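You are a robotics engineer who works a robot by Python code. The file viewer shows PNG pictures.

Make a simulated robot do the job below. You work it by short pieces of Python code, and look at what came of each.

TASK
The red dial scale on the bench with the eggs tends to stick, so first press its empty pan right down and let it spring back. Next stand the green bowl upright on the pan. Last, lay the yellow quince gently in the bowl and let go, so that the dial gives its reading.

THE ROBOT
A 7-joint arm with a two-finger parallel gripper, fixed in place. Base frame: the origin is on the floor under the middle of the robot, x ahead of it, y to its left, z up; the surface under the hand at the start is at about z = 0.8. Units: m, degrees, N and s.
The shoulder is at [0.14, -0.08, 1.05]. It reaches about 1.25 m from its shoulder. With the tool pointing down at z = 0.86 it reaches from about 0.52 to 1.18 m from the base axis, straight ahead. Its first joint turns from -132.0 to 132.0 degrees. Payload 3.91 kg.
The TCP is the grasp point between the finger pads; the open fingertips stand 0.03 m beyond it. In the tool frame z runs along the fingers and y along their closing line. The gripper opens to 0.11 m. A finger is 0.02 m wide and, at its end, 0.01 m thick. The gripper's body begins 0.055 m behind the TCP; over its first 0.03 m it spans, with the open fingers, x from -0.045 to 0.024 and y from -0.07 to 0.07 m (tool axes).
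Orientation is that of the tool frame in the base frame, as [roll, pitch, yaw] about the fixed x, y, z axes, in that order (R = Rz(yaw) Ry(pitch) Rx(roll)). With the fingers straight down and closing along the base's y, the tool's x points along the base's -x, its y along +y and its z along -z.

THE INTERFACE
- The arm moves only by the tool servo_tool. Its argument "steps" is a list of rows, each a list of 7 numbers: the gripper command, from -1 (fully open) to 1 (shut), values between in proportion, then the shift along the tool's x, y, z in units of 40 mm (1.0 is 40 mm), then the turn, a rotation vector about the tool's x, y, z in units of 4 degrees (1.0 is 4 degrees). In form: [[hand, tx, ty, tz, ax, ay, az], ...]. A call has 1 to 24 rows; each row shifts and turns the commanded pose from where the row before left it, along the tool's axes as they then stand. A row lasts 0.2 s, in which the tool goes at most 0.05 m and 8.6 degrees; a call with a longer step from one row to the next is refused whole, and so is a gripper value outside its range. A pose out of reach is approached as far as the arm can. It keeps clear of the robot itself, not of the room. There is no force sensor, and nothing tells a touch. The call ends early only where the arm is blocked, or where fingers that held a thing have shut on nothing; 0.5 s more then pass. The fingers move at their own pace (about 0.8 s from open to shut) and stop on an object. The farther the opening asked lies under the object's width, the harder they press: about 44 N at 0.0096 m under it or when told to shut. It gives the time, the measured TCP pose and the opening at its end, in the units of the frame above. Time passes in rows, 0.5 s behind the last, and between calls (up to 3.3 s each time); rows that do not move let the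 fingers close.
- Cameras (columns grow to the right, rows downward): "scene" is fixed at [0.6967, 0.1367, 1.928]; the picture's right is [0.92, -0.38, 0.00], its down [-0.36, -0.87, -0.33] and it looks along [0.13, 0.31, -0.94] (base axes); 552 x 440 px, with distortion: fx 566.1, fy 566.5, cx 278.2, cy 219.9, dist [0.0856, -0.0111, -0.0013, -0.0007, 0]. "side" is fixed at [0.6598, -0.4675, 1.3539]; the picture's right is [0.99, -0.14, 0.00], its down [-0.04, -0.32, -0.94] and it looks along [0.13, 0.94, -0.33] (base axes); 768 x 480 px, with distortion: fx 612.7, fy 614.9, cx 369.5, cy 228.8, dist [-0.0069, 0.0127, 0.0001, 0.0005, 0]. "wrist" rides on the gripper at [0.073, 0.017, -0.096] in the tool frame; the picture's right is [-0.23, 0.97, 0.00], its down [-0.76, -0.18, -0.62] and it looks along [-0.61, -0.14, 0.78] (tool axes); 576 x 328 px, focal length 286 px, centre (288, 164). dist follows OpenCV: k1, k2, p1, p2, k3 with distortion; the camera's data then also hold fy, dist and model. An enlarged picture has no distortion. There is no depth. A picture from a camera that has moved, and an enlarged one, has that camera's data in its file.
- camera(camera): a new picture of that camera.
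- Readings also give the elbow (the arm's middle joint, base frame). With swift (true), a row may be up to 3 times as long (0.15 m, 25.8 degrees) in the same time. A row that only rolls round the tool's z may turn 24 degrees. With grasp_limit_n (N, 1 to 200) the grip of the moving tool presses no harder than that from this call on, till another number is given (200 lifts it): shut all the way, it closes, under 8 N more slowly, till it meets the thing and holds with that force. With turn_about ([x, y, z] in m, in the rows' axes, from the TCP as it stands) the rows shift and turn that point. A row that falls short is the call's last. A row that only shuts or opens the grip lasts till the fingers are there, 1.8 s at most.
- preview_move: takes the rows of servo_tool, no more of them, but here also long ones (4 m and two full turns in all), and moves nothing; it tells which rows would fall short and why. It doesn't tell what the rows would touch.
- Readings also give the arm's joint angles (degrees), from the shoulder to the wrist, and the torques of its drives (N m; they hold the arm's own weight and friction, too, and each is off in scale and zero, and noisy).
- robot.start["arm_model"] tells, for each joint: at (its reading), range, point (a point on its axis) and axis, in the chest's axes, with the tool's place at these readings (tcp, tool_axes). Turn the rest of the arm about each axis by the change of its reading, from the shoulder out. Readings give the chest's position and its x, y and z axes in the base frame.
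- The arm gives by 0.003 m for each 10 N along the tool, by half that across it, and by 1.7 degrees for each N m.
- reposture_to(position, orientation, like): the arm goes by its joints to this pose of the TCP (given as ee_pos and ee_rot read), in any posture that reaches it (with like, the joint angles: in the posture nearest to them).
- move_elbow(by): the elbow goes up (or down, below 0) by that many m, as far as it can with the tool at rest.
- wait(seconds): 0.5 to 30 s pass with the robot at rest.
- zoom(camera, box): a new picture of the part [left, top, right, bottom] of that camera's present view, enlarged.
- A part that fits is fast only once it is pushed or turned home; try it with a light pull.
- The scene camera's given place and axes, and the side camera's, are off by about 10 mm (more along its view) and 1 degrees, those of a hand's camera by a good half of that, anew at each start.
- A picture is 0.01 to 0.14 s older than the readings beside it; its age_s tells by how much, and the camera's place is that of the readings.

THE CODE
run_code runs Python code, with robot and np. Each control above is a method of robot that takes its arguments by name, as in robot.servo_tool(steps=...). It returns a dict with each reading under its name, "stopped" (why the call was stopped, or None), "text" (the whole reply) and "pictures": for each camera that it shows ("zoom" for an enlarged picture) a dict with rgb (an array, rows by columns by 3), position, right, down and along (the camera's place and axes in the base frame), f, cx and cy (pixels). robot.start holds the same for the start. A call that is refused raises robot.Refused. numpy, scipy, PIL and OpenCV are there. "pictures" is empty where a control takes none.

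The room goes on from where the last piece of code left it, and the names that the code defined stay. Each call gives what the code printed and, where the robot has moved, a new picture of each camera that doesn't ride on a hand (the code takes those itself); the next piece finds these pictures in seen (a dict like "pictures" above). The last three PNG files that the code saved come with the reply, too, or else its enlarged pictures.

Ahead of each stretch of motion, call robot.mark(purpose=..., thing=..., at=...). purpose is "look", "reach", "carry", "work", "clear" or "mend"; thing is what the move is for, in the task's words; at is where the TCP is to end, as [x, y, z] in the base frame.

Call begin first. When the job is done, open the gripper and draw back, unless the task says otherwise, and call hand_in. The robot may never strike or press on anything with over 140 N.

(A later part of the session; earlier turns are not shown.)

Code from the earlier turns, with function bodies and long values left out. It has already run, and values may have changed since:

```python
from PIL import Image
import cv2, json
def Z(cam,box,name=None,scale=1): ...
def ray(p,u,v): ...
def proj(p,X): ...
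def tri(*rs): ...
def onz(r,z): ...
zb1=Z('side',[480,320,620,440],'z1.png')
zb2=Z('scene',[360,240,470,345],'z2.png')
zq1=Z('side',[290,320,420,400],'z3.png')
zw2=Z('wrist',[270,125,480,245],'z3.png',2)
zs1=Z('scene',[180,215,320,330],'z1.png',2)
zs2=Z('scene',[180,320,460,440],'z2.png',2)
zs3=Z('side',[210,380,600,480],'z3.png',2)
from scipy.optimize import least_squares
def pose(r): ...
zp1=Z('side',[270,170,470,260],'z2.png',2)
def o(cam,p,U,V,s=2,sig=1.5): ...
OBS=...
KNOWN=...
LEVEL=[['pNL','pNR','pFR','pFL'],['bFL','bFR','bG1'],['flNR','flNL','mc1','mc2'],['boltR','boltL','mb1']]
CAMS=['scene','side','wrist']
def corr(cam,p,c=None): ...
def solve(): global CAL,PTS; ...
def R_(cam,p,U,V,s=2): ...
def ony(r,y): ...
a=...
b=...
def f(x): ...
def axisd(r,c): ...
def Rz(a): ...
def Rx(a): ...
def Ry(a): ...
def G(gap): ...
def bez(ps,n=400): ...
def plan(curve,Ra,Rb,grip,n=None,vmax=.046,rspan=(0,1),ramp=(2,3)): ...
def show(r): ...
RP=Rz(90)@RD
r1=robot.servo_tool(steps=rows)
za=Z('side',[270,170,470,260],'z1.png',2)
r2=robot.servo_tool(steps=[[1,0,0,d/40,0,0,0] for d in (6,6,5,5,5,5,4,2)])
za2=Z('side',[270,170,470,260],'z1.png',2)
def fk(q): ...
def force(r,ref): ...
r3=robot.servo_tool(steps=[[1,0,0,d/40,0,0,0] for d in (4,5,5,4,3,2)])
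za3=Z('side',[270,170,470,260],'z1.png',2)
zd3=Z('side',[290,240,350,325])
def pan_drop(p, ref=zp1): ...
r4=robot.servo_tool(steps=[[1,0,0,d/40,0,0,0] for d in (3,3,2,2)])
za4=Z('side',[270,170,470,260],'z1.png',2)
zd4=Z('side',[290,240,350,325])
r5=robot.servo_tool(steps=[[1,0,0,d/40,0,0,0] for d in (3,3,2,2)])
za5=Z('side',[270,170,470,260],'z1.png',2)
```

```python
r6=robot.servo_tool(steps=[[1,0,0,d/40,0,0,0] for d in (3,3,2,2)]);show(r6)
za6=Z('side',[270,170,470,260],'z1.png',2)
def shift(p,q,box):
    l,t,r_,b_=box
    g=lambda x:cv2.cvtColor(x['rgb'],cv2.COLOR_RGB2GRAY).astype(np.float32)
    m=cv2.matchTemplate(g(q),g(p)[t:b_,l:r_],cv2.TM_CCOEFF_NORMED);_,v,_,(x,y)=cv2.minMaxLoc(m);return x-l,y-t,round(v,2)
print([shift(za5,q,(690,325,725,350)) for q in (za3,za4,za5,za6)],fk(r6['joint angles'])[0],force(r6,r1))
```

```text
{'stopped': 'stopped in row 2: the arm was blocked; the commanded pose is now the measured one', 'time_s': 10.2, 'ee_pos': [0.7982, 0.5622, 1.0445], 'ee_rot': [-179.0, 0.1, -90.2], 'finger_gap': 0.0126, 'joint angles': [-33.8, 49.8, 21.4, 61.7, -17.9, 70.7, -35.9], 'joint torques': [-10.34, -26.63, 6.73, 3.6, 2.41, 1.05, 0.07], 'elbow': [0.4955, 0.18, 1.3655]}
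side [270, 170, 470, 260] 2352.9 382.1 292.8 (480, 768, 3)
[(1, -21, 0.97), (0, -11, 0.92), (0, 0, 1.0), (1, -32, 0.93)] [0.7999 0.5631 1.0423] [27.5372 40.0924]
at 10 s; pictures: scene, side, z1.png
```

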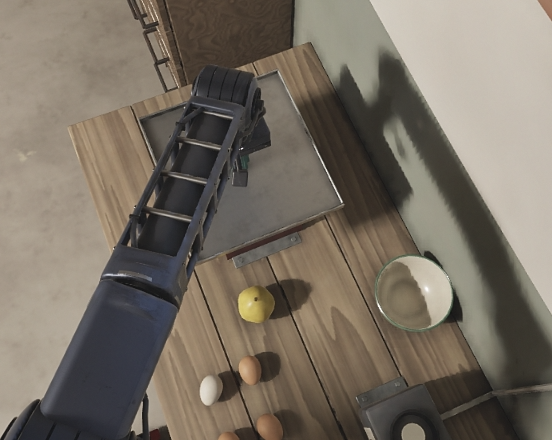

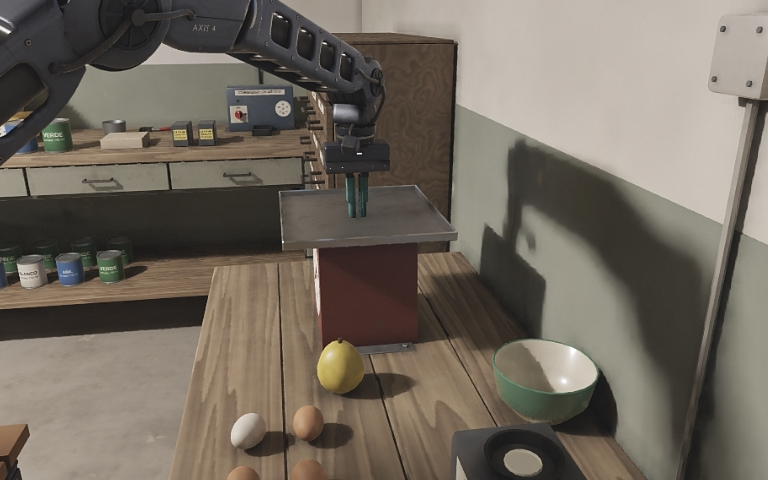

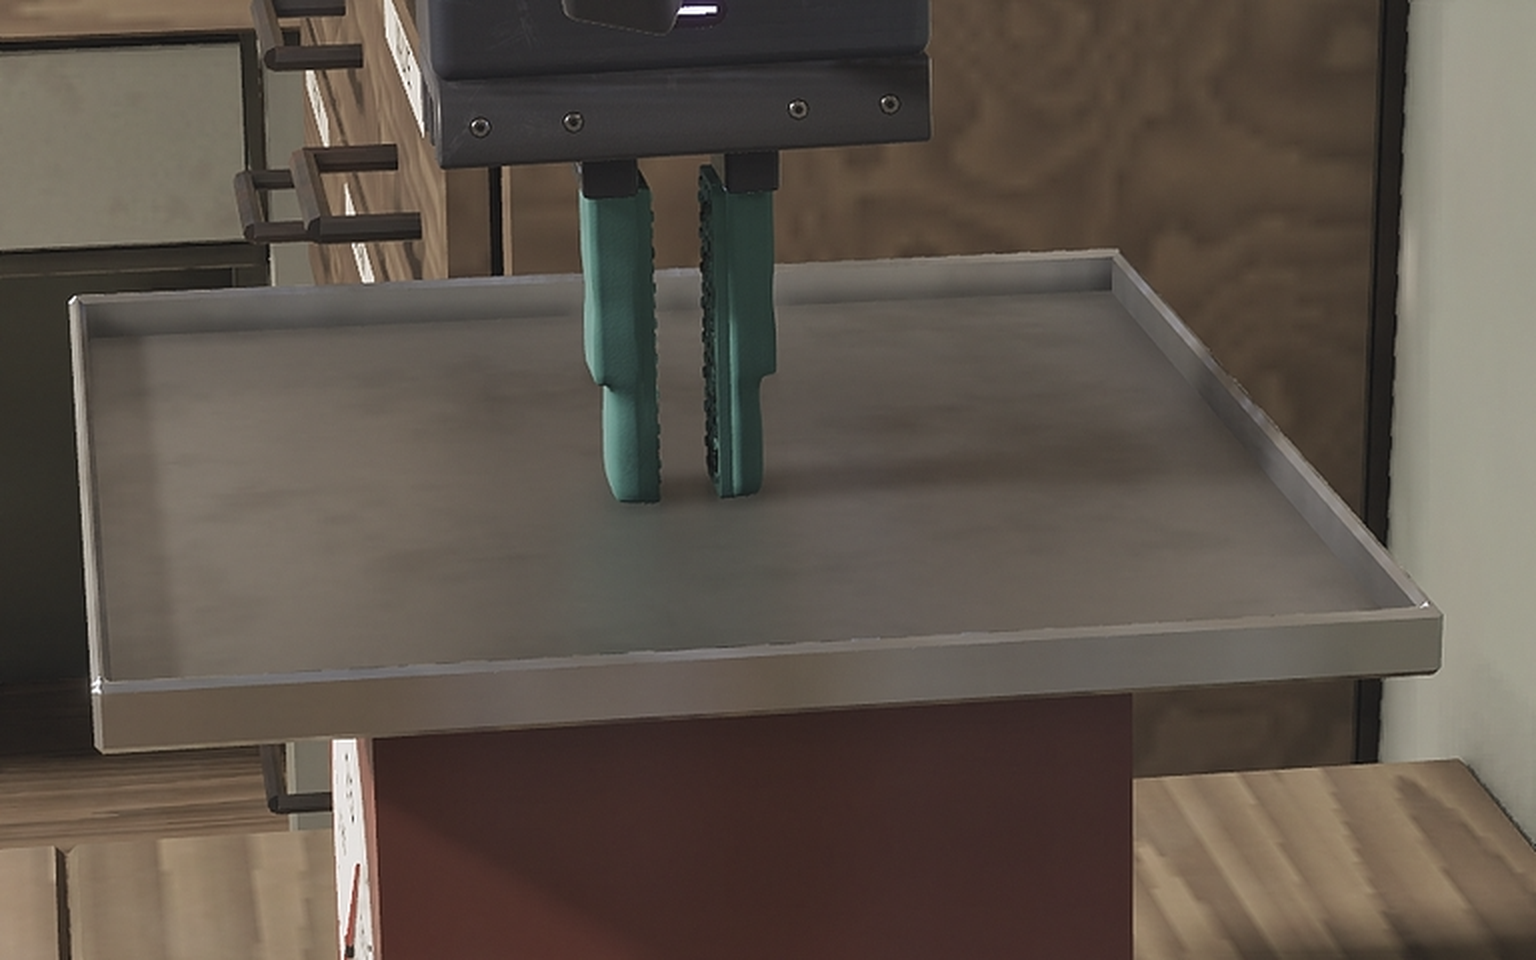

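```python
print(r6['text'])
for rr,pp,uv in [(r1,za,(657,365)),(r2,za2,(661,478)),(r3,za3,(662,520)),(r4,za4,(662,539)),(r5,za5,(662,558))]:
    Pp,Rp=pose(rr);KNOWN.append((Pp+Rp@np.array([.0095,0,.03]),o('side',pp,*uv,2,3)))
OBS['bodyTR']=[o('side',zp1,1131,665)]
OBS['bodyTL']=[o('side',zp1,374,709)]
OBS['bodyBR']=[o('side',zq1,756,140,1),o('scene',zs1,952,116)]
OBS['bodyBL']=[o('scene',zs1,377,345)]
OBS['pNRb']=[o('side',zp1,1441,611)]
OBS['pNLb']=[o('side',zp1,94,689)]
OBS['floorFR']=[o('side',zp1,1113,239)]
INIT=dict(PTS);INIT.update(bodyTR=[.88,.468,1.],bodyTL=[.715,.468,1.],bodyBR=[.88,.468,.805],bodyBL=[.715,.468,.805],pNRb=[.93,.417,1.027],pNLb=[.657,.417,1.027],floorFR=[.927,.708,1.03])
def extra(X):
    r=[]
    for a_,b_ in [('bodyTR','bodyBR'),('bodyTL','bodyBL'),('pNRb','pNR'),('pNLb','pNL')]: r+=list((X[a_]-X[b_])[:2]/.0004)
    r+=[(X['bodyTR']-X['bodyTL'])[2]/.0003,(X['bodyBR']-X['bodyBL'])[2]/.0003,(X['bodyBR']-X['bG1'])[2]/.0007]
    r+=list(((X['pFR']-X['floorFR'])[:2]-.003)/.001)
    r+=[(X['floorFR'][2]-1.0278)/.001]
    r+=[(X['pNR']+X['pNL']-X['bodyTR']-X['bodyTL'])[0]/.002]
    return r
def solve(quiet=False):
    global CAL,PTS
    names=list(OBS)
    x0=np.concatenate([CAL[c] for c in CAMS]+[np.array(INIT[n],float) if n in INIT else tri(*[ray(p,u,v) for _,p,u,v,_ in OBS[n]])[0] for n in names])
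    def res(x):
        C={c:x[6*i:6*i+6] for i,c in enumerate(CAMS)}
        X={n:x[18+3*i:21+3*i] for i,n in enumerate(names)}
        r=[]
        for c in CAMS:
            k=0.55 if c=='wrist' else 1
            r+=list(C[c][:3]/(np.array([.006,.006,.011])*k))+list(C[c][3:]/(np.radians(.6)*k))
        for n in names:
            for c,p,u,v,s in OBS[n]:
                r+=list((proj(corr(c,p,C[c]),X[n])[0]-(u,v))/s*1.5)
        for Xk,(c,p,u,v,s) in KNOWN:
            r+=list((proj(corr(c,p,C[c]),Xk)[0]-(u,v))/s)
        for L in LEVEL:
            z=np.array([X[n][2] for n in L]);r+=list((z-z.mean())/.0005)
        r.append((X['flNR'][2]-X['bG1'][2]-.003)/.0015)
        return np.array(r+extra(X))
    s=least_squares(res,x0,x_scale=.01)
    CAL={c:s.x[6*i:6*i+6] for i,c in enumerate(CAMS)}
    PTS={n:s.x[18+3*i:21+3*i] for i,n in enumerate(names)}
    cov=np.sqrt(np.diag(np.linalg.inv(s.jac.T@s.jac)))
    print('cost',s.cost,len(s.fun),np.abs(s.fun).max())
    for c in CAMS: print(c,CAL[c][:3],np.degrees(CAL[c][3:]))
    if not quiet:
        for i,n in enumerate(names): print(n,PTS[n],cov[18+3*i:21+3*i])
    return s
s=solve()
yn=PTS['pNR'][1]
print('gap',PTS['pNRb'][2]-PTS['bodyTR'][2],PTS['pNLb'][2]-PTS['bodyTL'][2],'drop',ony(R_('side',zp1,706,307.13,1),yn)[2]-ony(R_('side',zp1,706,369.16,1),yn)[2])
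rc=robot.zoom(camera='side',box=[270,170,470,260]);print(rc['text']);Image.fromarray(rc['pictures']['zoom']['rgb']).save('z1.png')
Image.fromarray(zp1['rgb'][260:350,520:740]).resize((1320,540),Image.BICUBIC).save('z2.png')
```

```text
time_s: 10.2
ee_pos: [0.7982, 0.5622, 1.0445]
ee_rot: [-179.0, 0.1, -90.2]
finger_gap: 0.0126
joint angles: [-33.8, 49.8, 21.4, 61.7, -17.9, 70.7, -35.9]
joint torques: [-10.34, -26.63, 6.73, 3.6, 2.41, 1.05, 0.07]
elbow: [0.4955, 0.18, 1.3655]
joints allow a turn about the tool's z of: [230.0, -150.0]
chest position: [0.1399, -0.0004, 1.0492]
chest axes: [[1.0, 0.0, 0.0002], [0.0, 1.0, 0.0005], [-0.0002, -0.0005, 1.0]]
stopped in row 2: the arm was blocked; the commanded pose is now the measured one
cost 44.77297243380183 174 3.894667543277164
scene [ 0.0012 -0.0037 -0.0148] [ 0.2061 -0.0344  0.6178]
side [-0.0014  0.0086 -0.0045] [0.1983 0.9252 1.0484]
wrist [-0.0009 -0.0029  0.0044] [ 0.235  -0.4854 -0.3359]
stem [0.7386 0.3519 0.889 ] [0.0008 0.0023 0.0016]
boltR [0.8633 0.4556 0.8067] [0.0013 0.0031 0.0021]
boltL [0.744  0.4563 0.807 ] [0.0009 0.003  0.0022]
flNR [0.8774 0.4439 0.8027] [0.0013 0.0031 0.0022]
flNL [0.7296 0.4449 0.8026] [0.0009 0.0029 0.0022]
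egg1 [0.6798 0.2432 0.8221] [0.001  0.002  0.0024]
egg2 [0.5989 0.2381 0.8236] [0.001  0.0023 0.0026]
egg3 [0.6752 0.1342 0.8202] [0.0015 0.0016 0.0041]
disc [0.8974 0.0296 0.901 ] [0.0021 0.0013 0.002 ]
mb1 [0.8617 0.1112 0.807 ] [0.0018 0.0016 0.0022]
mc1 [0.8479 0.1209 0.8027] [0.0018 0.0016 0.0023]
mc2 [0.946  0.1206 0.8026] [0.0022 0.0018 0.0023]
pNL [0.6607 0.4201 1.0379] [0.0005 0.0024 0.0009]
pNR [0.9384 0.4177 1.0372] [0.0015 0.0029 0.001 ]
pFR [0.939  0.714  1.0375] [0.0014 0.0042 0.001 ]
pFL [0.6617 0.7162 1.0382] [0.001 0.004 0.001]
bFL [0.5027 0.8982 0.8004] [0.002  0.0057 0.0023]
bFR [1.0967 0.8928 0.8001] [0.0025 0.0064 0.0023]
bG1 [0.6495 0.8968 0.8003] [0.0015 0.0058 0.0022]
bodyTR [0.8863 0.4684 0.997 ] [0.0013 0.0033 0.0012]
bodyTL [0.7191 0.4699 0.9972] [0.0007 0.0031 0.0012]
bodyBR [0.8878 0.4682 0.8005] [0.0013 0.0032 0.0022]
bodyBL [0.719  0.4698 0.8005] [0.0007 0.0031 0.0022]
pNRb [0.9384 0.4177 1.023 ] [0.0015 0.0029 0.0011]
pNLb [0.6606 0.4201 1.0242] [0.0006 0.0025 0.001 ]
floorFR [0.9364 0.7109 1.0276] [0.0014 0.0042 0.0009]
gap 0.025984114596433794 0.02704419534980873 drop 0.02765280674069326
3.84 times; it has an f, cx and cy of its own
at 10 s; pictures: z1.png, z2.png
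```

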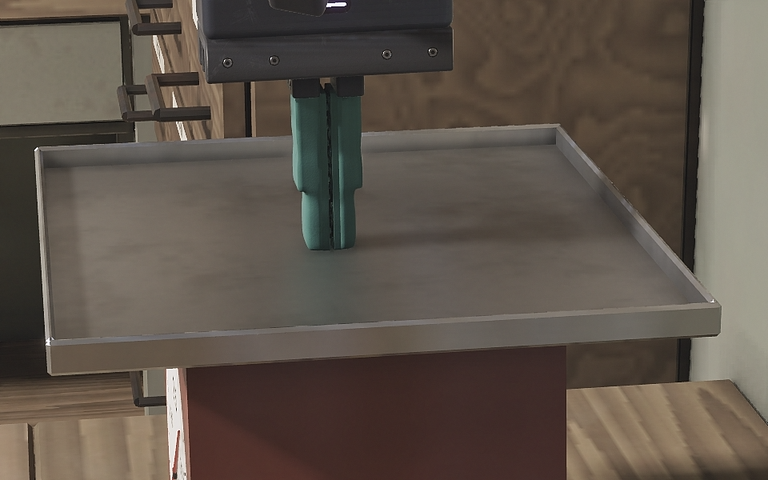

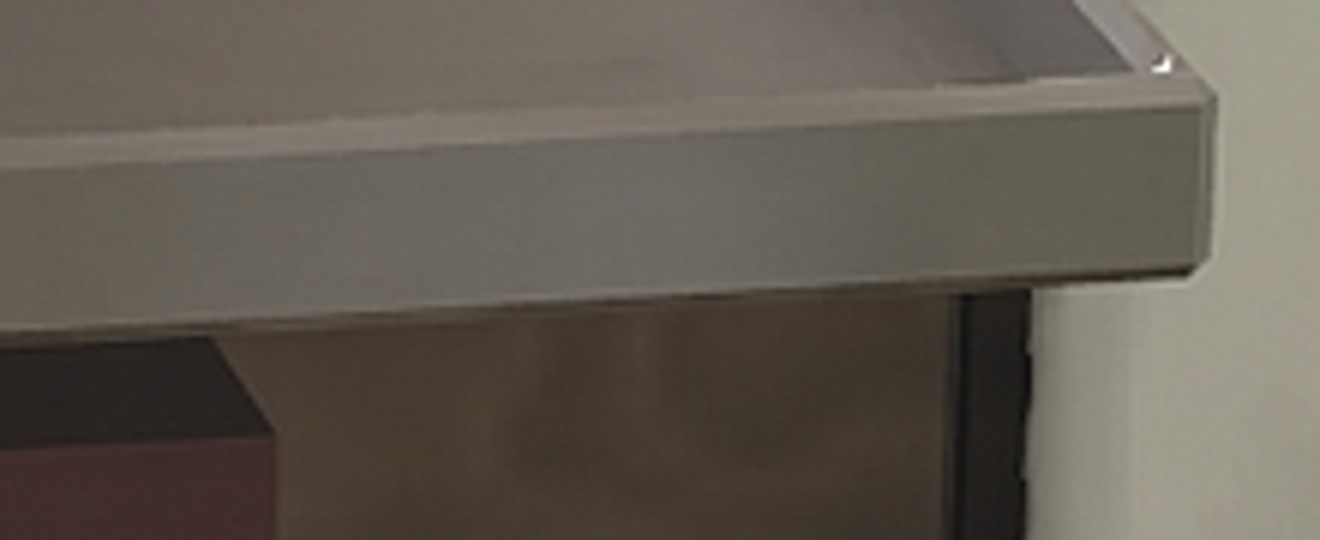

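```python
for n in OBS:
    for c,p,u,v,s_ in OBS[n]:
        e=proj(corr(c,p),PTS[n])[0]-(u,v)
        if np.abs(e).max()>1.3: print(n,c,e)
for Xk,(c,p,u,v,s_) in KNOWN: print(c,proj(corr(c,p),Xk)[0]-(u,v))
sb=least_squares(f,[1,.25,.88,.08]);B=sb.x;print('bowl',B,np.abs(sb.fun).max())
def ring(c,r,z,n=72):
    t=np.linspace(0,2*np.pi,n);return np.stack([c[0]+r*np.cos(t),c[1]+r*np.sin(t),np.full(n,z)],1)
def overlay(cam,p,curves,name,s=2):
    im=cv2.resize(p['rgb'],None,fx=s,fy=s,interpolation=cv2.INTER_CUBIC)
    for cu in curves:
        uv=proj(corr(cam,p),cu)*s
        cv2.polylines(im,[np.round((uv-.5)*8).astype(np.int32)],False,(255,0,255),1,cv2.LINE_AA,3)
    Image.fromarray(im).save(name)
prof=[(B[3],B[2]),(.068,B[2]-.045),(.04,.8003)]
cur=[ring(B,*x) for x in prof]
overlay('side',zb1,cur,'z1.png');overlay('wrist',zw2,cur,'z2.png');overlay('scene',zb2,cur,'z3.png')
```

```text
pFL side [-0.129   1.3252]
bodyTR side [ 3.6049 -0.8429]
bodyBR side [-2.5693 -0.0193]
wrist [-1.159  -1.6519]
wrist [-0.2122 -2.5425]
wrist [0.0528 0.6322]
wrist [2.3299 3.4832]
side [-3.0628  0.6067]
side [-4.2066 -0.4318]
side [ 1.2478 -0.825 ]
side [0.56   1.8568]
side [ 0.4749 -1.8039]
side [ 4.4264 -0.8353]
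side [-0.2854 -0.399 ]
side [1.0811 2.0398]
bowl [1.0221 0.2496 0.874  0.075 ] 0.0015766883165188733
at 10 s; pictures: z1.png, z2.png, z3.png
```

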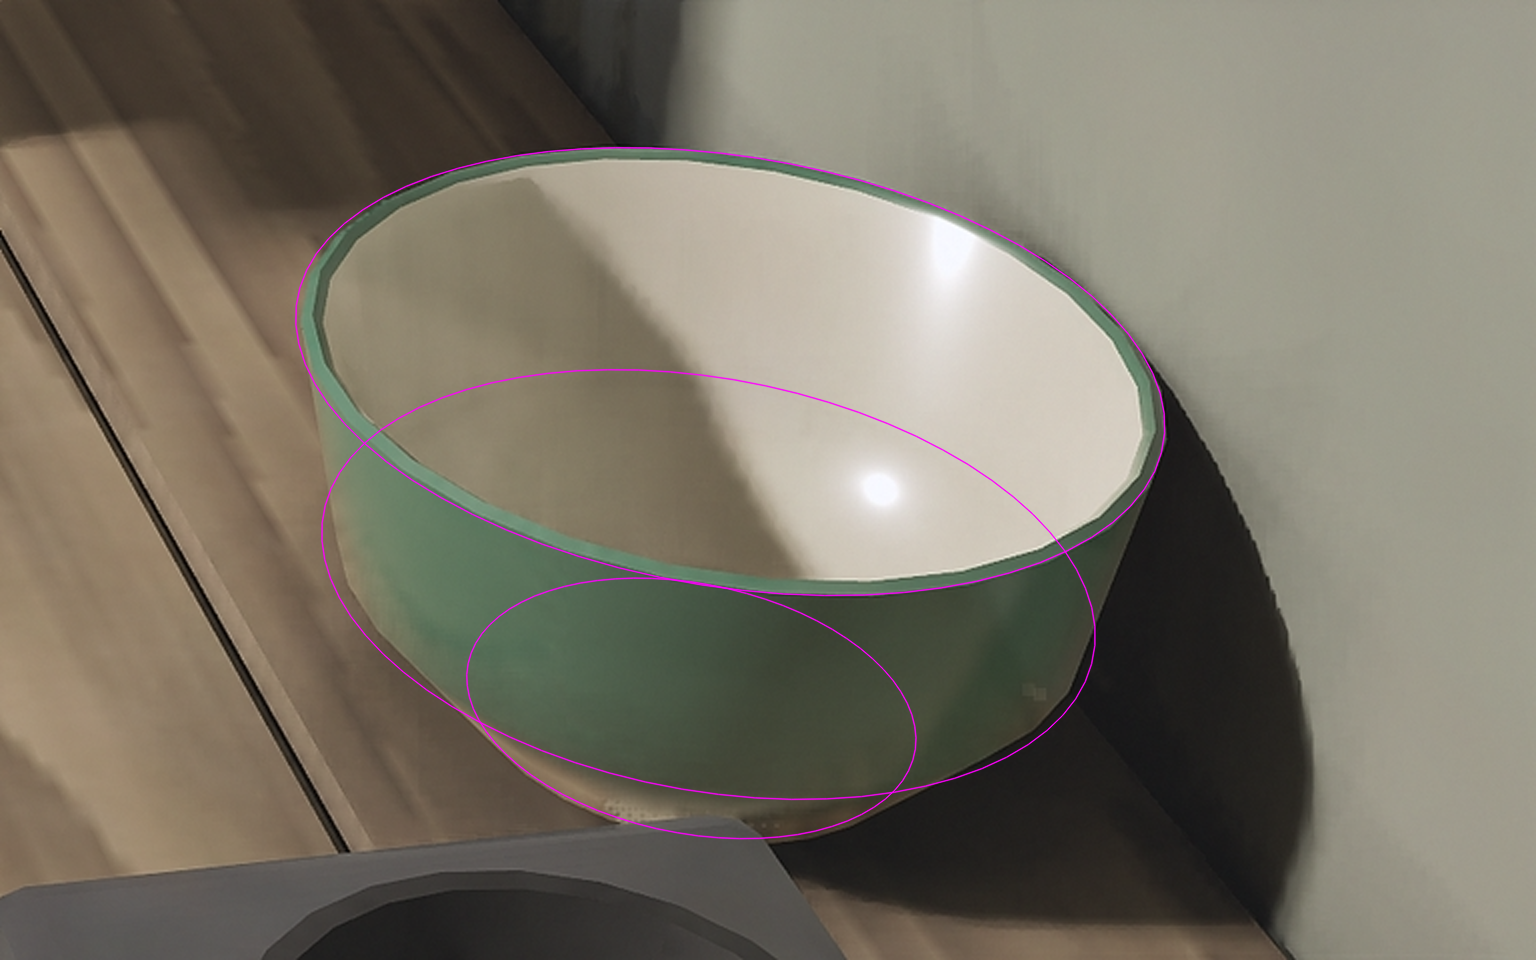

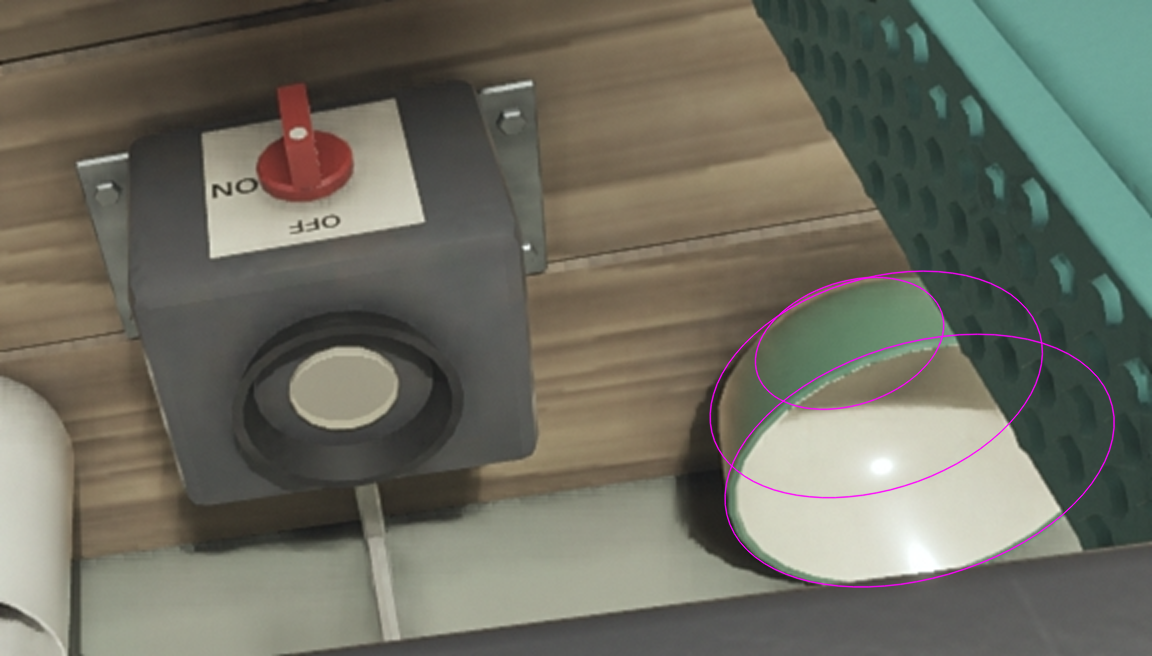

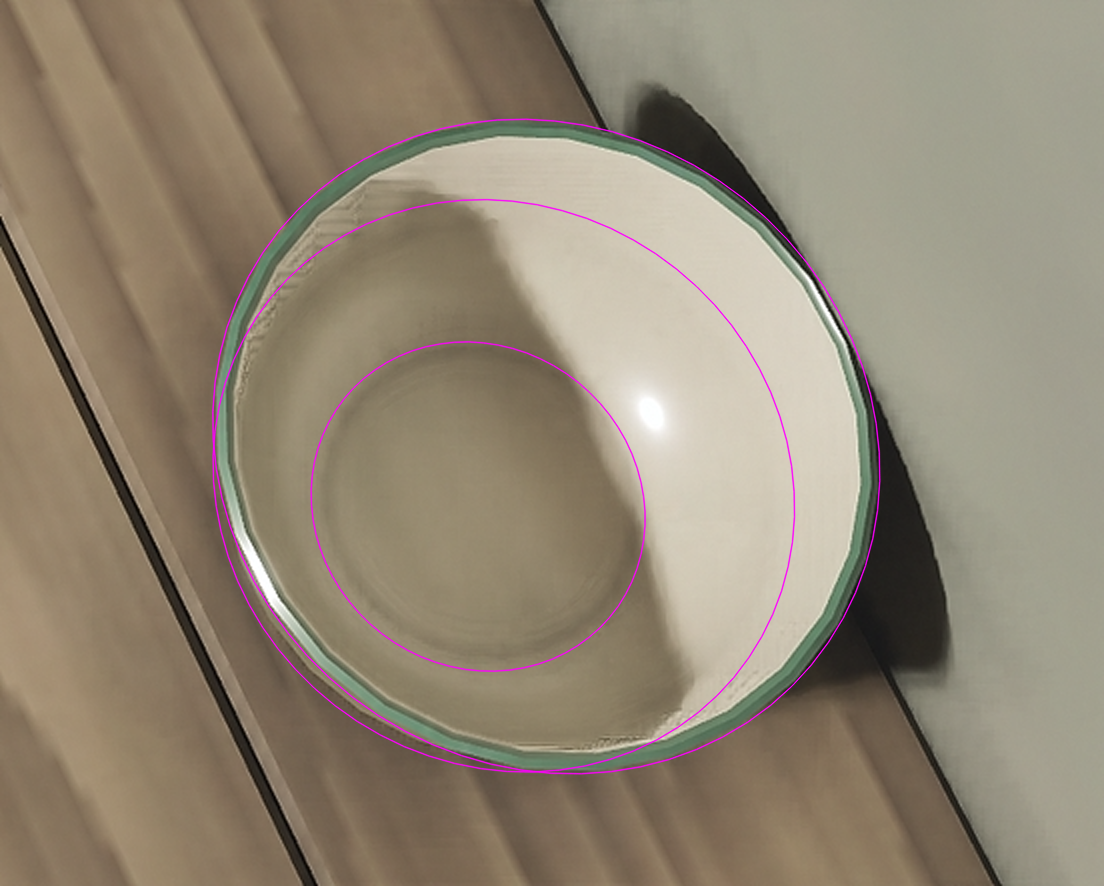

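```python
kn=[(346,582),(378,635),(1070,692),(1035,730)]
def f2(x): return [np.linalg.norm(onz(R_('side',zb1,u,v),x[1])[:2]-B[:2])-x[0] for u,v in kn]
for z in (.82,.825,.83,.835,.84): print(z,np.array(f2([0,z])),np.degrees(np.arctan((.0748-np.mean(f2([0,z])))/(B[2]-z))), np.linalg.norm(onz(R_('wrist',zw2,719,410),z)[:2]-B[:2]))
LEAN=11
RB=Ry(-LEAN)@RP   # top of the tool leans toward the robot
print(RB)
rimpt=np.array([B[0]-.0727,B[1],B[2]])
TB=rimpt+RB[:,2]*.000
HB=TB-RB[:,2]*.055
PC=np.array([.7935,.562,1.028]);RC=pose(r5)[1]
c1=np.vstack([bez([PC,PC+[0,0,.035]],50),bez([PC+[0,0,.035],PC+[0,0,.11],[.87,.42,1.15],[.915,.25,1.13],HB-RB[:,2]*.10,HB])])
for p_ in c1[::25]: print(p_)
rows=plan(c1,RC,RB,lambda t:1 if t<.1 else G(.04),rspan=(.12,.85),ramp=(3,3))
print(len(rows),robot.preview_move(steps=rows)['text']);print(np.array(rows))
```

```text
0.82 [0.0631 0.06   0.0648 0.0617] 12.904251833152031 0.06196295998979612
0.825 [0.0641 0.0629 0.0654 0.064 ] 12.31332018128672 0.06309755033917001
0.83 [0.0659 0.0666 0.0669 0.0671] 10.569030717846601 0.06472726688636063
0.835 [0.0685 0.0708 0.0691 0.0708] 7.302450035462346 0.06681588935290211
0.84 [0.0718 0.0755 0.0722 0.0751] 1.9393766117400424 0.06932195058657392
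[[-0.     -0.9816  0.1908]
 [-1.      0.      0.    ]
 [-0.     -0.1908 -0.9816]]
[0.7935 0.562  1.028 ]
[0.7935 0.562  1.0459]
[0.7935 0.562  1.063 ]
[0.7962 0.5567 1.0841]
[0.8035 0.542  1.1006]
[0.814  0.5198 1.1128]
[0.8265 0.492  1.1209]
[0.84   0.4604 1.1249]
[0.8539 0.4268 1.1248]
[0.8673 0.3932 1.1207]
[0.8799 0.3609 1.1127]
[0.8912 0.3314 1.1006]
[0.9012 0.3059 1.0847]
[0.9097 0.285  1.0651]
[0.9169 0.2691 1.0421]
[0.923  0.2584 1.016 ]
[0.9284 0.2524 0.9876]
[0.9336 0.2499 0.9575]
15 every row is in reach
[[ 1.     -0.0005 -0.0029 -0.2741  0.      0.      0.    ]
 [ 1.     -0.001  -0.0057 -0.5482  0.      0.      0.    ]
 [ 0.2727  0.2461 -0.1345 -0.7501  0.0178  0.0002 -0.    ]
 [ 0.2727  0.8386 -0.4064 -0.5566  0.2968  0.0028 -0.0003]
 [ 0.2727  0.9753 -0.4409 -0.2286  0.2968  0.0028 -0.0003]
 [ 0.2727  1.0084 -0.4266 -0.0367  0.2968  0.0028 -0.0003]
 [ 0.2727  1.013  -0.4001  0.119   0.2968  0.0028 -0.0003]
 [ 0.2727  0.9953 -0.3636  0.2775  0.2968  0.0028 -0.0003]
 [ 0.2727  0.9417 -0.3117  0.4629  0.2968  0.0028 -0.0003]
 [ 0.2727  0.8174 -0.2345  0.6866  0.2968  0.0028 -0.0003]
 [ 0.2727  0.5861 -0.129   0.9119  0.2968  0.0028 -0.0003]
 [ 0.2727  0.2993 -0.0268  1.0512  0.2078  0.002  -0.0002]
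 [ 0.2727  0.0767  0.0173  0.8181  0.      0.      0.    ]
 [ 0.2727  0.0113  0.0099  0.548   0.      0.      0.    ]
 [ 0.2727  0.0005  0.0016  0.2741  0.      0.      0.    ]]
at 10 s; pictures: scene, side
```

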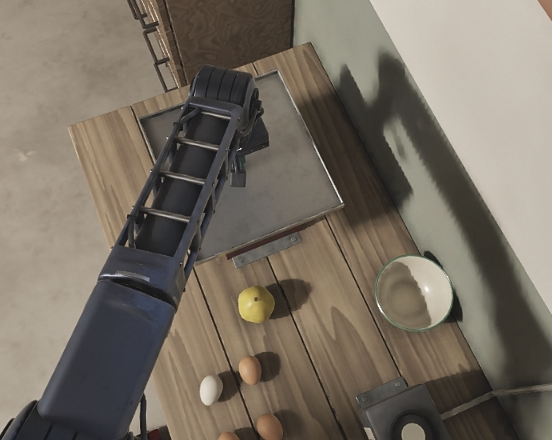

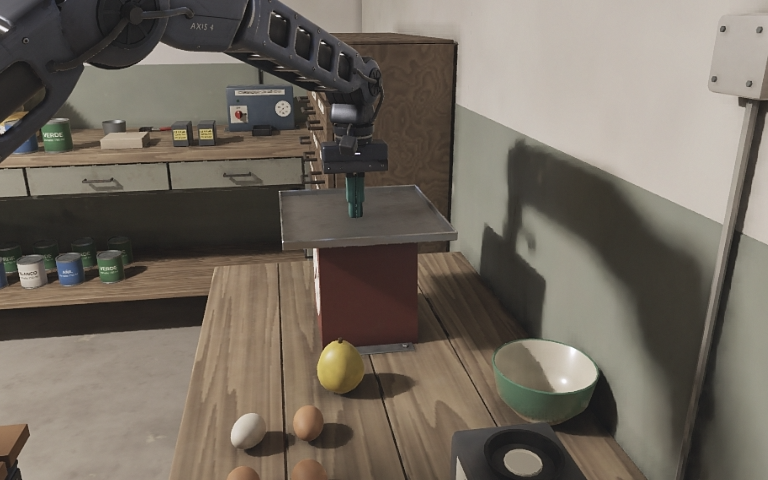

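```python
LEAN=11.5
RB=Ry(-LEAN)@RP
HB=rimpt-RB[:,2]*.055
U=PC+[0,0,.05]
robot.mark(purpose='clear',thing='pan of the red dial scale',at=U.tolist())
r7=robot.servo_tool(steps=plan(bez([PC,U]),RC,RC,1,n=4,ramp=(1,0)));show(r7)
if r7['stopped'] is None:
    P7,R7=pose(r7)
    c1=bez([P7,P7+[0.005,-.01,.06],[.87,.42,1.15],[.915,.25,1.13],HB-RB[:,2]*.10,HB])
    robot.mark(purpose='reach',thing='green bowl',at=rimpt.tolist())
    r8=robot.servo_tool(steps=plan(c1,R7,RB,G(.04),rspan=(0,.85),ramp=(1,3)));show(r8)
    za8=Z('side',[270,170,470,260]);print(pan_drop(za8))
    zb8=Z('side',[440,270,620,430],'z1.png',2)
    W8=robot.camera(camera='wrist')['pictures']['wrist']
    overlay('wrist',W8,[ring(B,.075,B[2])],'w.png')
```

```text
{'stopped': None, 'time_s': 11.7, 'ee_pos': [0.7945, 0.5633, 1.0772], 'ee_rot': [-179.5, 0.1, -90.1], 'finger_gap': 0.0, 'joint angles': [-34.0, 48.5, 21.7, 60.1, -17.2, 73.7, -36.2], 'joint torques': [-0.49, -52.19, 4.73, -15.99, 0.11, 0.03, 0.12], 'elbow': [0.486, 0.1773, 1.3791]}
{'stopped': None, 'time_s': 14.9, 'ee_pos': [0.9388, 0.2489, 0.9281], 'ee_rot': [-168.5, -0.1, -90.0], 'finger_gap': 0.0401, 'joint angles': [-13.5, 45.1, 15.6, 84.6, -23.3, 43.0, -50.4], 'joint torques': [-0.26, -48.31, 3.47, -13.86, 0.07, -0.35, 0.11], 'elbow': [0.5405, 0.0282, 1.4018]}
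side [270, 170, 470, 260] 2352.9 382.1 292.8 (480, 768, 3)
(np.float64(307.13), np.float64(304.62), np.float64(-0.00111))
side [440, 270, 620, 430] 1843.0 -98.9 -123.5 (480, 768, 3)
at 15 s; pictures: scene, side, z1.png, w.png
```

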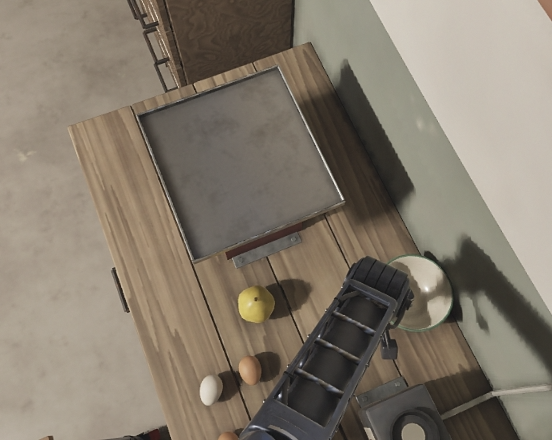

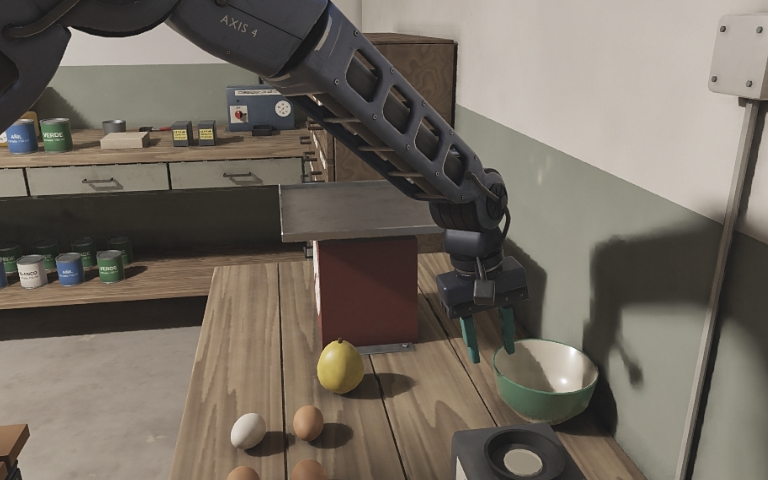

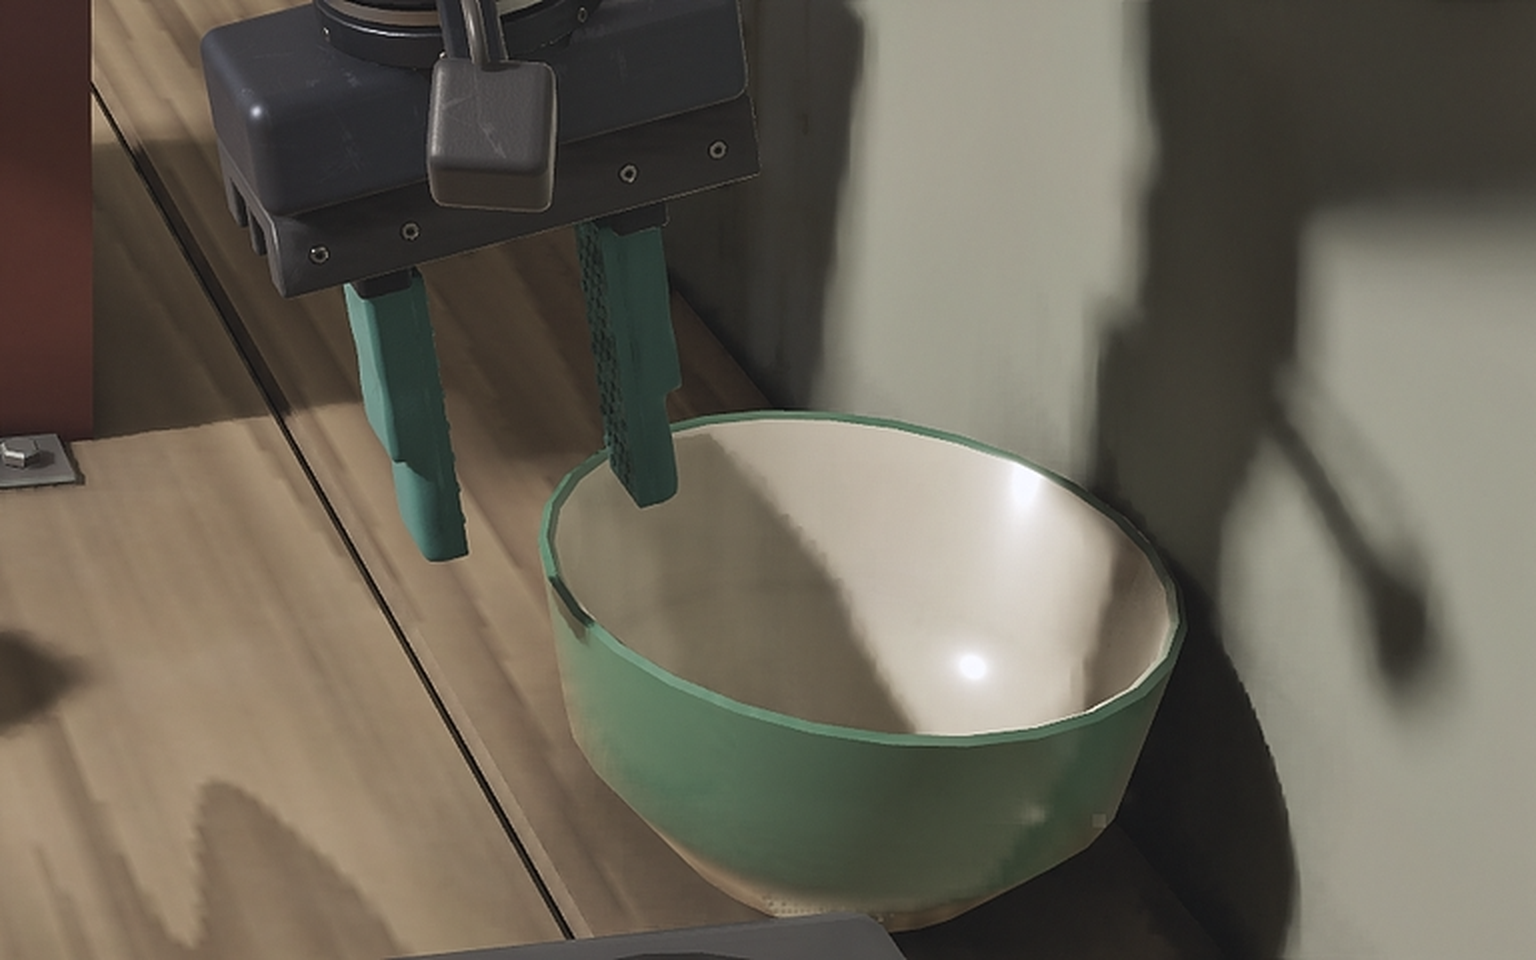

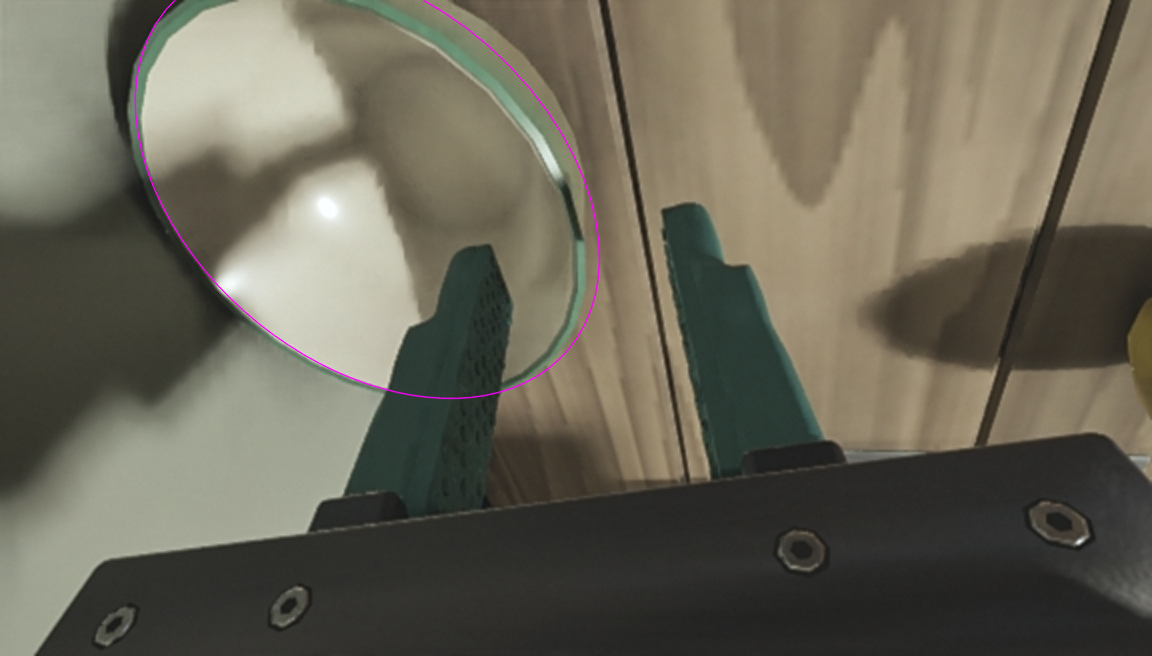

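```python
print('pan corner shift',shift(zp1,za8,(35,300,70,350)))
P8,R8=pose(r8)
print(fk(r8['joint angles'])[0])
KNOWN+=[(P8+R8@np.array([.01,.02,.03]),o('side',zb8,468,555,2,3)),(P8+R8@np.array([.01,-.02,.03]),o('side',zb8,642,509,2,3)),
        (P8+R8@np.array([.01,.02,.03]),o('wrist',W8,662,209,2,1.5)),(P8+R8@np.array([.01,-.02,.03]),o('wrist',W8,492,243,2,1.5))]
for Xk,(c,p,u,v,s_) in KNOWN[-4:]: print(c,proj(corr(c,p),Xk)[0]-(u,v))
OBS['grain']=[o('wrist',W8,810,207,2,2),o('scene',zs2,606,354,2,2),o('side',zs3,900,637,2,2)]
OBS['bodyBR']=[o('side',zb8,93,437),o('scene',zs1,952,116)]
OBS['B']=[];OBS['Br']=[];INIT.update(PTS);INIT['B']=B[:3];INIT['Br']=[.075,0,0]
wr=[(128,105),(134,55),(155,20),(268,340),(330,376),(380,392),(540,375),(575,335),(586,270),(578,205),(553,145),(505,82),(445,30)]
extra0=extra
def extra(X):
    r=extra0(X);return r+[X['Br'][1]/.01,X['Br'][2]/.01]
def fitB(views,x0):
    def ff(x): return [np.linalg.norm(onz(R_(c,p,u,v,s_),x[2])[:2]-x[:2])-x[3] for c,p,pts,s_ in views for u,v in pts]
    q=least_squares(ff,x0);return q.x,np.abs(q.fun).max()
del OBS['B'],OBS['Br'];extra=extra0
s=solve(True)
print(fitB([('side',zb1,a,1),('scene',zb2,b,1)],B))
print(fitB([('side',zb1,a,1),('scene',zb2,b,1),('wrist',W8,wr,2)],B))
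def ff(x): return [np.linalg.norm(onz(R_('wrist',W8,u,v),x[2])[:2]-x[:2])-.0745 for u,v in wr]
q=least_squares(ff,B[:3]);print('wrist only',q.x,np.abs(q.fun).max())
print({k:PTS[k] for k in ['stem','grain','bG1','pNL','pNR','pFR','floorFR','pNRb','bodyTR']})
```

```text
pan corner shift (0, 0, 1.0)
[0.9386 0.2507 0.9281]
side [ 7.7084 -2.3196]
side [ 2.6547 -2.3019]
wrist [-1.5722 -2.894 ]
wrist [ 0.8747 -2.7988]
cost 44.219028577915395 188 3.1782851388464928
scene [ 0.0007 -0.0048 -0.0174] [ 0.2558 -0.005   0.4399]
side [ 0.0005  0.0081 -0.0075] [0.184  0.8451 0.8783]
wrist [-0.0011 -0.0035  0.0043] [ 0.0897 -0.3941 -0.3917]
(array([1.0248, 0.2514, 0.8732, 0.0754]), np.float64(0.0016299574841729947))
(array([1.0253, 0.2512, 0.8735, 0.0755]), np.float64(0.0022593215894419344))
wrist only [1.0245 0.2502 0.8759] 0.000959103166779357
{'stem': array([0.7397, 0.3536, 0.8876]), 'grain': array([0.8826, 0.2975, 0.798 ]), 'bG1': array([0.649 , 0.9   , 0.7988]), 'pNL': array([0.6609, 0.4215, 1.0374]), 'pNR': array([0.9401, 0.4202, 1.037 ]), 'pFR': array([0.9398, 0.7177, 1.0373]), 'floorFR': array([0.9373, 0.7144, 1.0275]), 'pNRb': array([0.9402, 0.4202, 1.0228]), 'bodyTR': array([0.8874, 0.471 , 0.9964])}
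at 15 s; pictures: none, as the robot has not moved
```

```python
B=np.array([1.0247,.2508,.875,.0748])
TB=np.array([.952,.2508,.875])
PC=np.array([.9387,.2497,.9281])
robot.mark(purpose='reach',thing='green bowl',at=TB.tolist())
rows=plan(bez([PC,TB-RB[:,2]*.025,TB]),RB,RB,lambda t:G(.04) if t<.7 else G(.025),n=4,ramp=(1,2))+[[1,0,0,0,0,0,0]]
r9=robot.servo_tool(steps=rows);show(r9)
zb9=Z('side',[440,270,620,430],'z1.png',2)
W9=robot.camera(camera='wrist')['pictures']['wrist']
overlay('wrist',W9,[ring(B,.075,B[2])],'w.png')
```

```text
{'stopped': None, 'time_s': 16.8, 'ee_pos': [0.9515, 0.2493, 0.8756], 'ee_rot': [-168.4, 0.0, -90.2], 'finger_gap': 0.0065, 'joint angles': [-14.0, 49.5, 14.5, 82.9, -24.3, 40.2, -49.8], 'joint torques': [-0.96, -49.11, 3.62, -11.83, 0.14, -0.18, 0.09], 'elbow': [0.5646, 0.0372, 1.3691]}
side [440, 270, 620, 430] 1843.0 -98.9 -123.5 (480, 768, 3)
at 17 s; pictures: scene, side, z1.png, w.png
```

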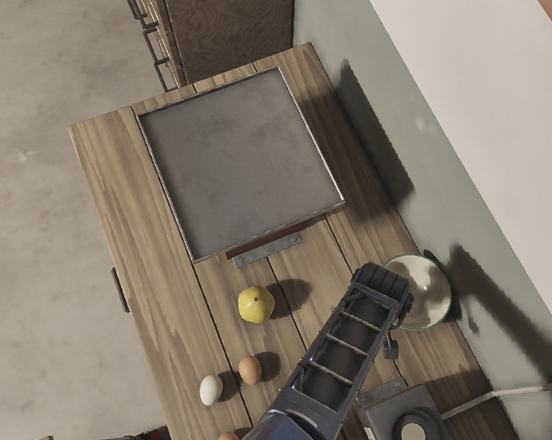

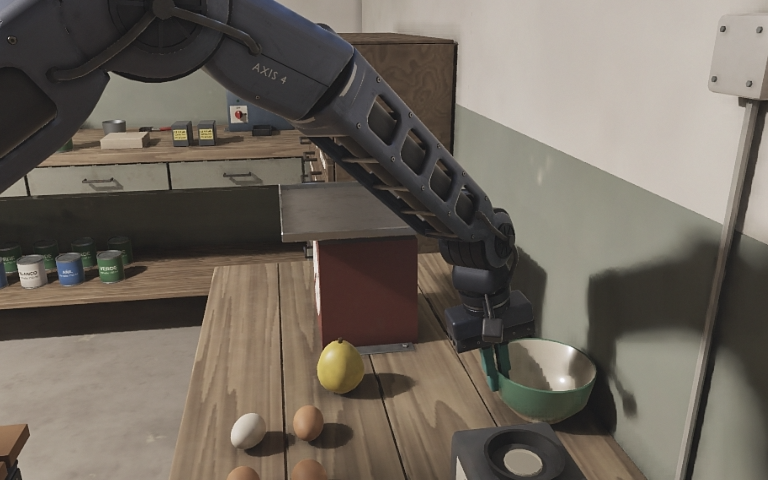

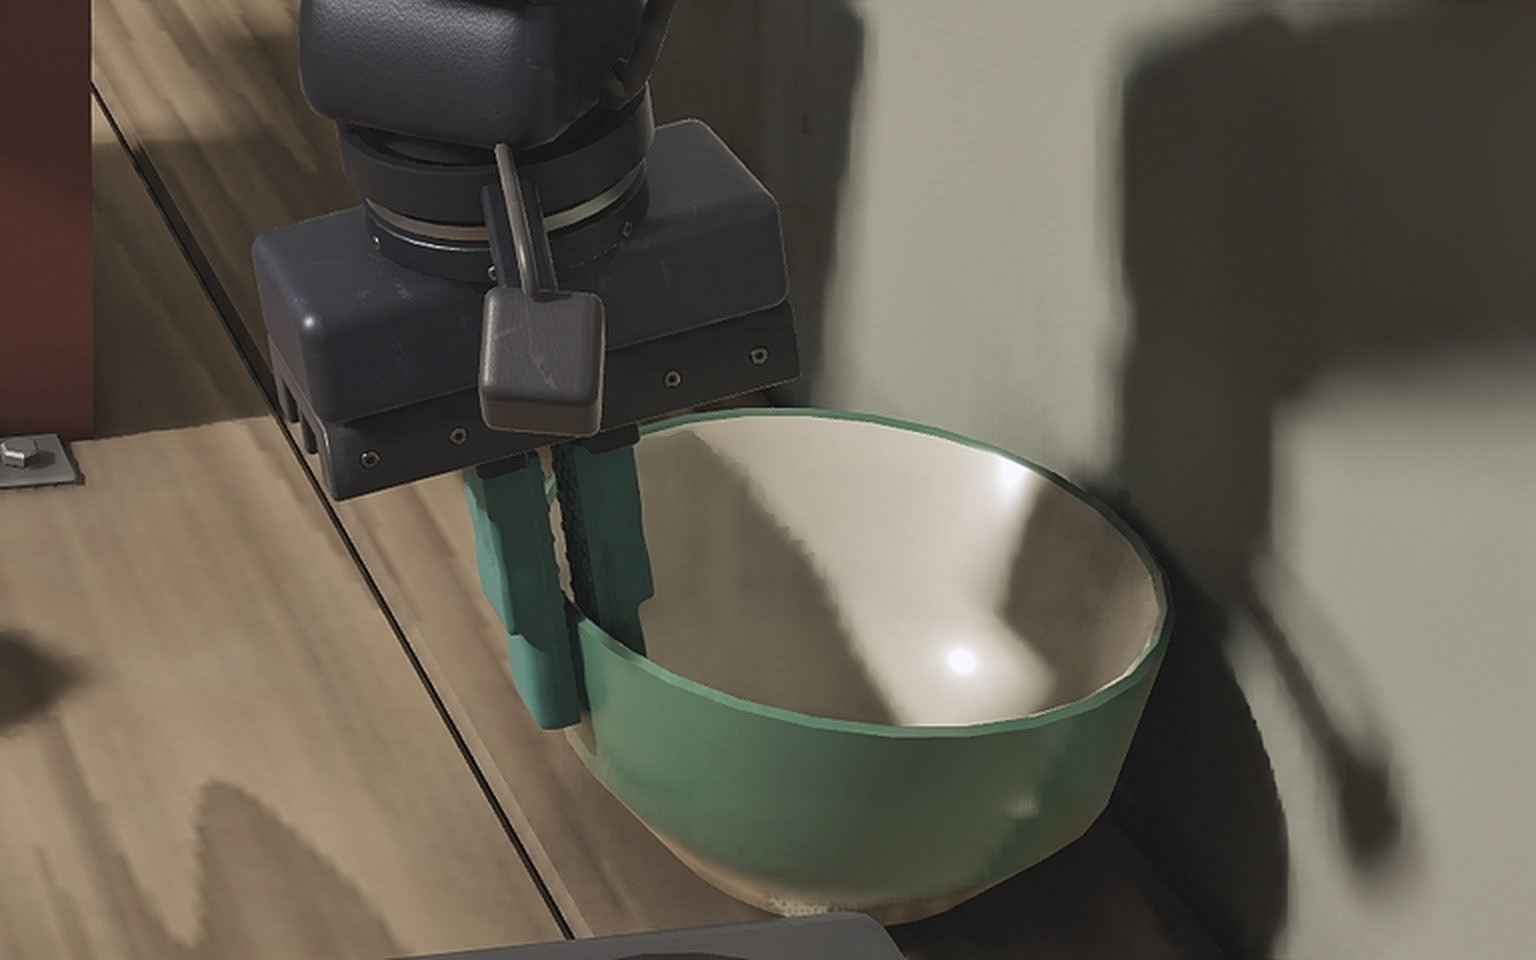

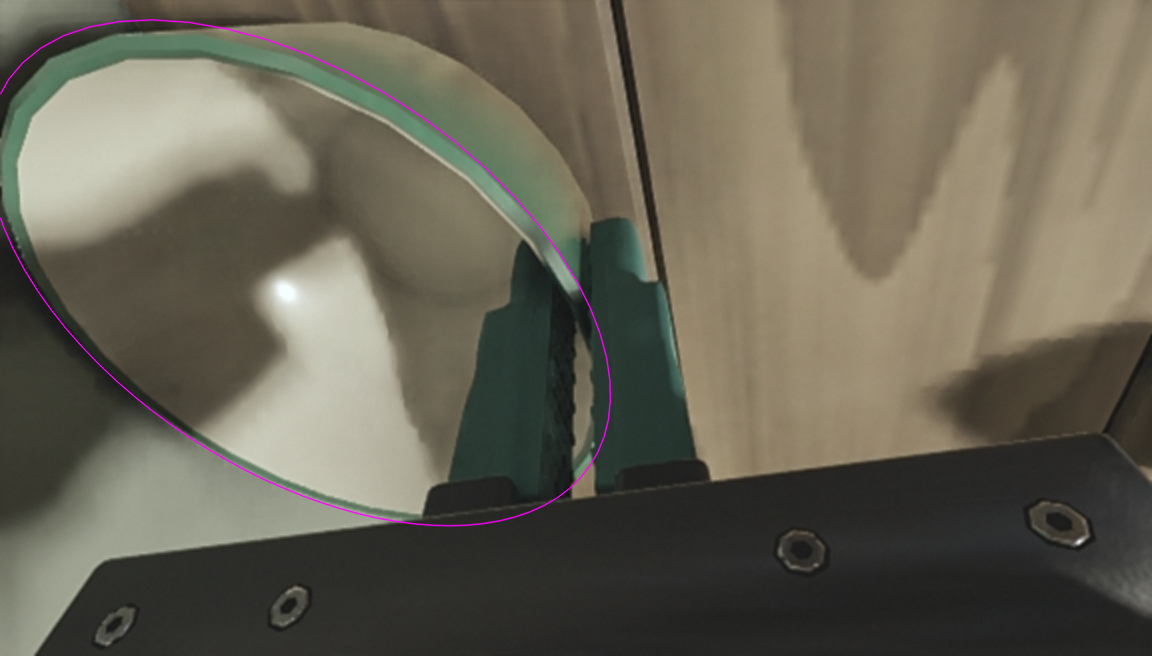

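```python
TP=np.array([.729,.567,1.103]);HP=TP+[0,0,.02]
c2=bez([TB,TB+[-.005,0,.14],[.90,.23,1.22],[.80,.36,1.25],HP+[0,0,.09],HP])
for p_ in c2[::25]: print(p_)
rows=plan(c2,RB,RB,1,ramp=(3,3),vmax=.042)
print(len(rows),robot.preview_move(steps=rows)['text'])
assert (c2[c2[:,1]>.315][:200,2]).min()>1.12
robot.mark(purpose='carry',thing='green bowl',at=TP.tolist())
r10=robot.servo_tool(steps=rows);show(r10)
zb10=Z('side',[280,120,440,240],'z1.png',2)
zc10=Z('scene',[180,90,320,220],'z2.png',2)
W10=robot.camera(camera='wrist')['pictures']['wrist']
P10,R10=pose(r10)
overlay('wrist',W10,[ring(B[:3]+P10-TB,.075,B[2]+P10[2]-TB[2])],'w.png')
```

```text
[0.952  0.2508 0.875 ]
[0.9488 0.2504 0.9208]
[0.9422 0.2506 0.9686]
[0.9323 0.2533 1.0157]
[0.9193 0.2599 1.0599]
[0.9036 0.2714 1.0997]
[0.8857 0.2883 1.1339]
[0.866  0.3107 1.1618]
[0.8452 0.3383 1.1828]
[0.8241 0.3703 1.1968]
[0.8032 0.4055 1.2039]
[0.7835 0.4424 1.2044]
[0.7657 0.4789 1.1985]
[0.7505 0.5127 1.1869]
[0.7389 0.5408 1.1699]
[0.7315 0.5601 1.1481]
19 every row is in reach
{'stopped': None, 'time_s': 21.2, 'ee_pos': [0.7287, 0.5677, 1.1227], 'ee_rot': [-168.6, 0.0, -90.1], 'finger_gap': 0.0063, 'joint angles': [-37.9, 38.7, 20.1, 72.6, -23.8, 65.2, -27.7], 'joint torques': [0.22, -48.85, 4.03, -17.15, -0.32, -0.43, 0.06], 'elbow': [0.4238, 0.1627, 1.4443]}
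side [280, 120, 440, 240] 2457.8 422.2 434.9 (480, 768, 3)
scene [180, 90, 320, 220] 1940.3 372.2 442.2 (443, 552, 3)
at 21 s; pictures: scene, side, z1.png, z2.png, w.png
```

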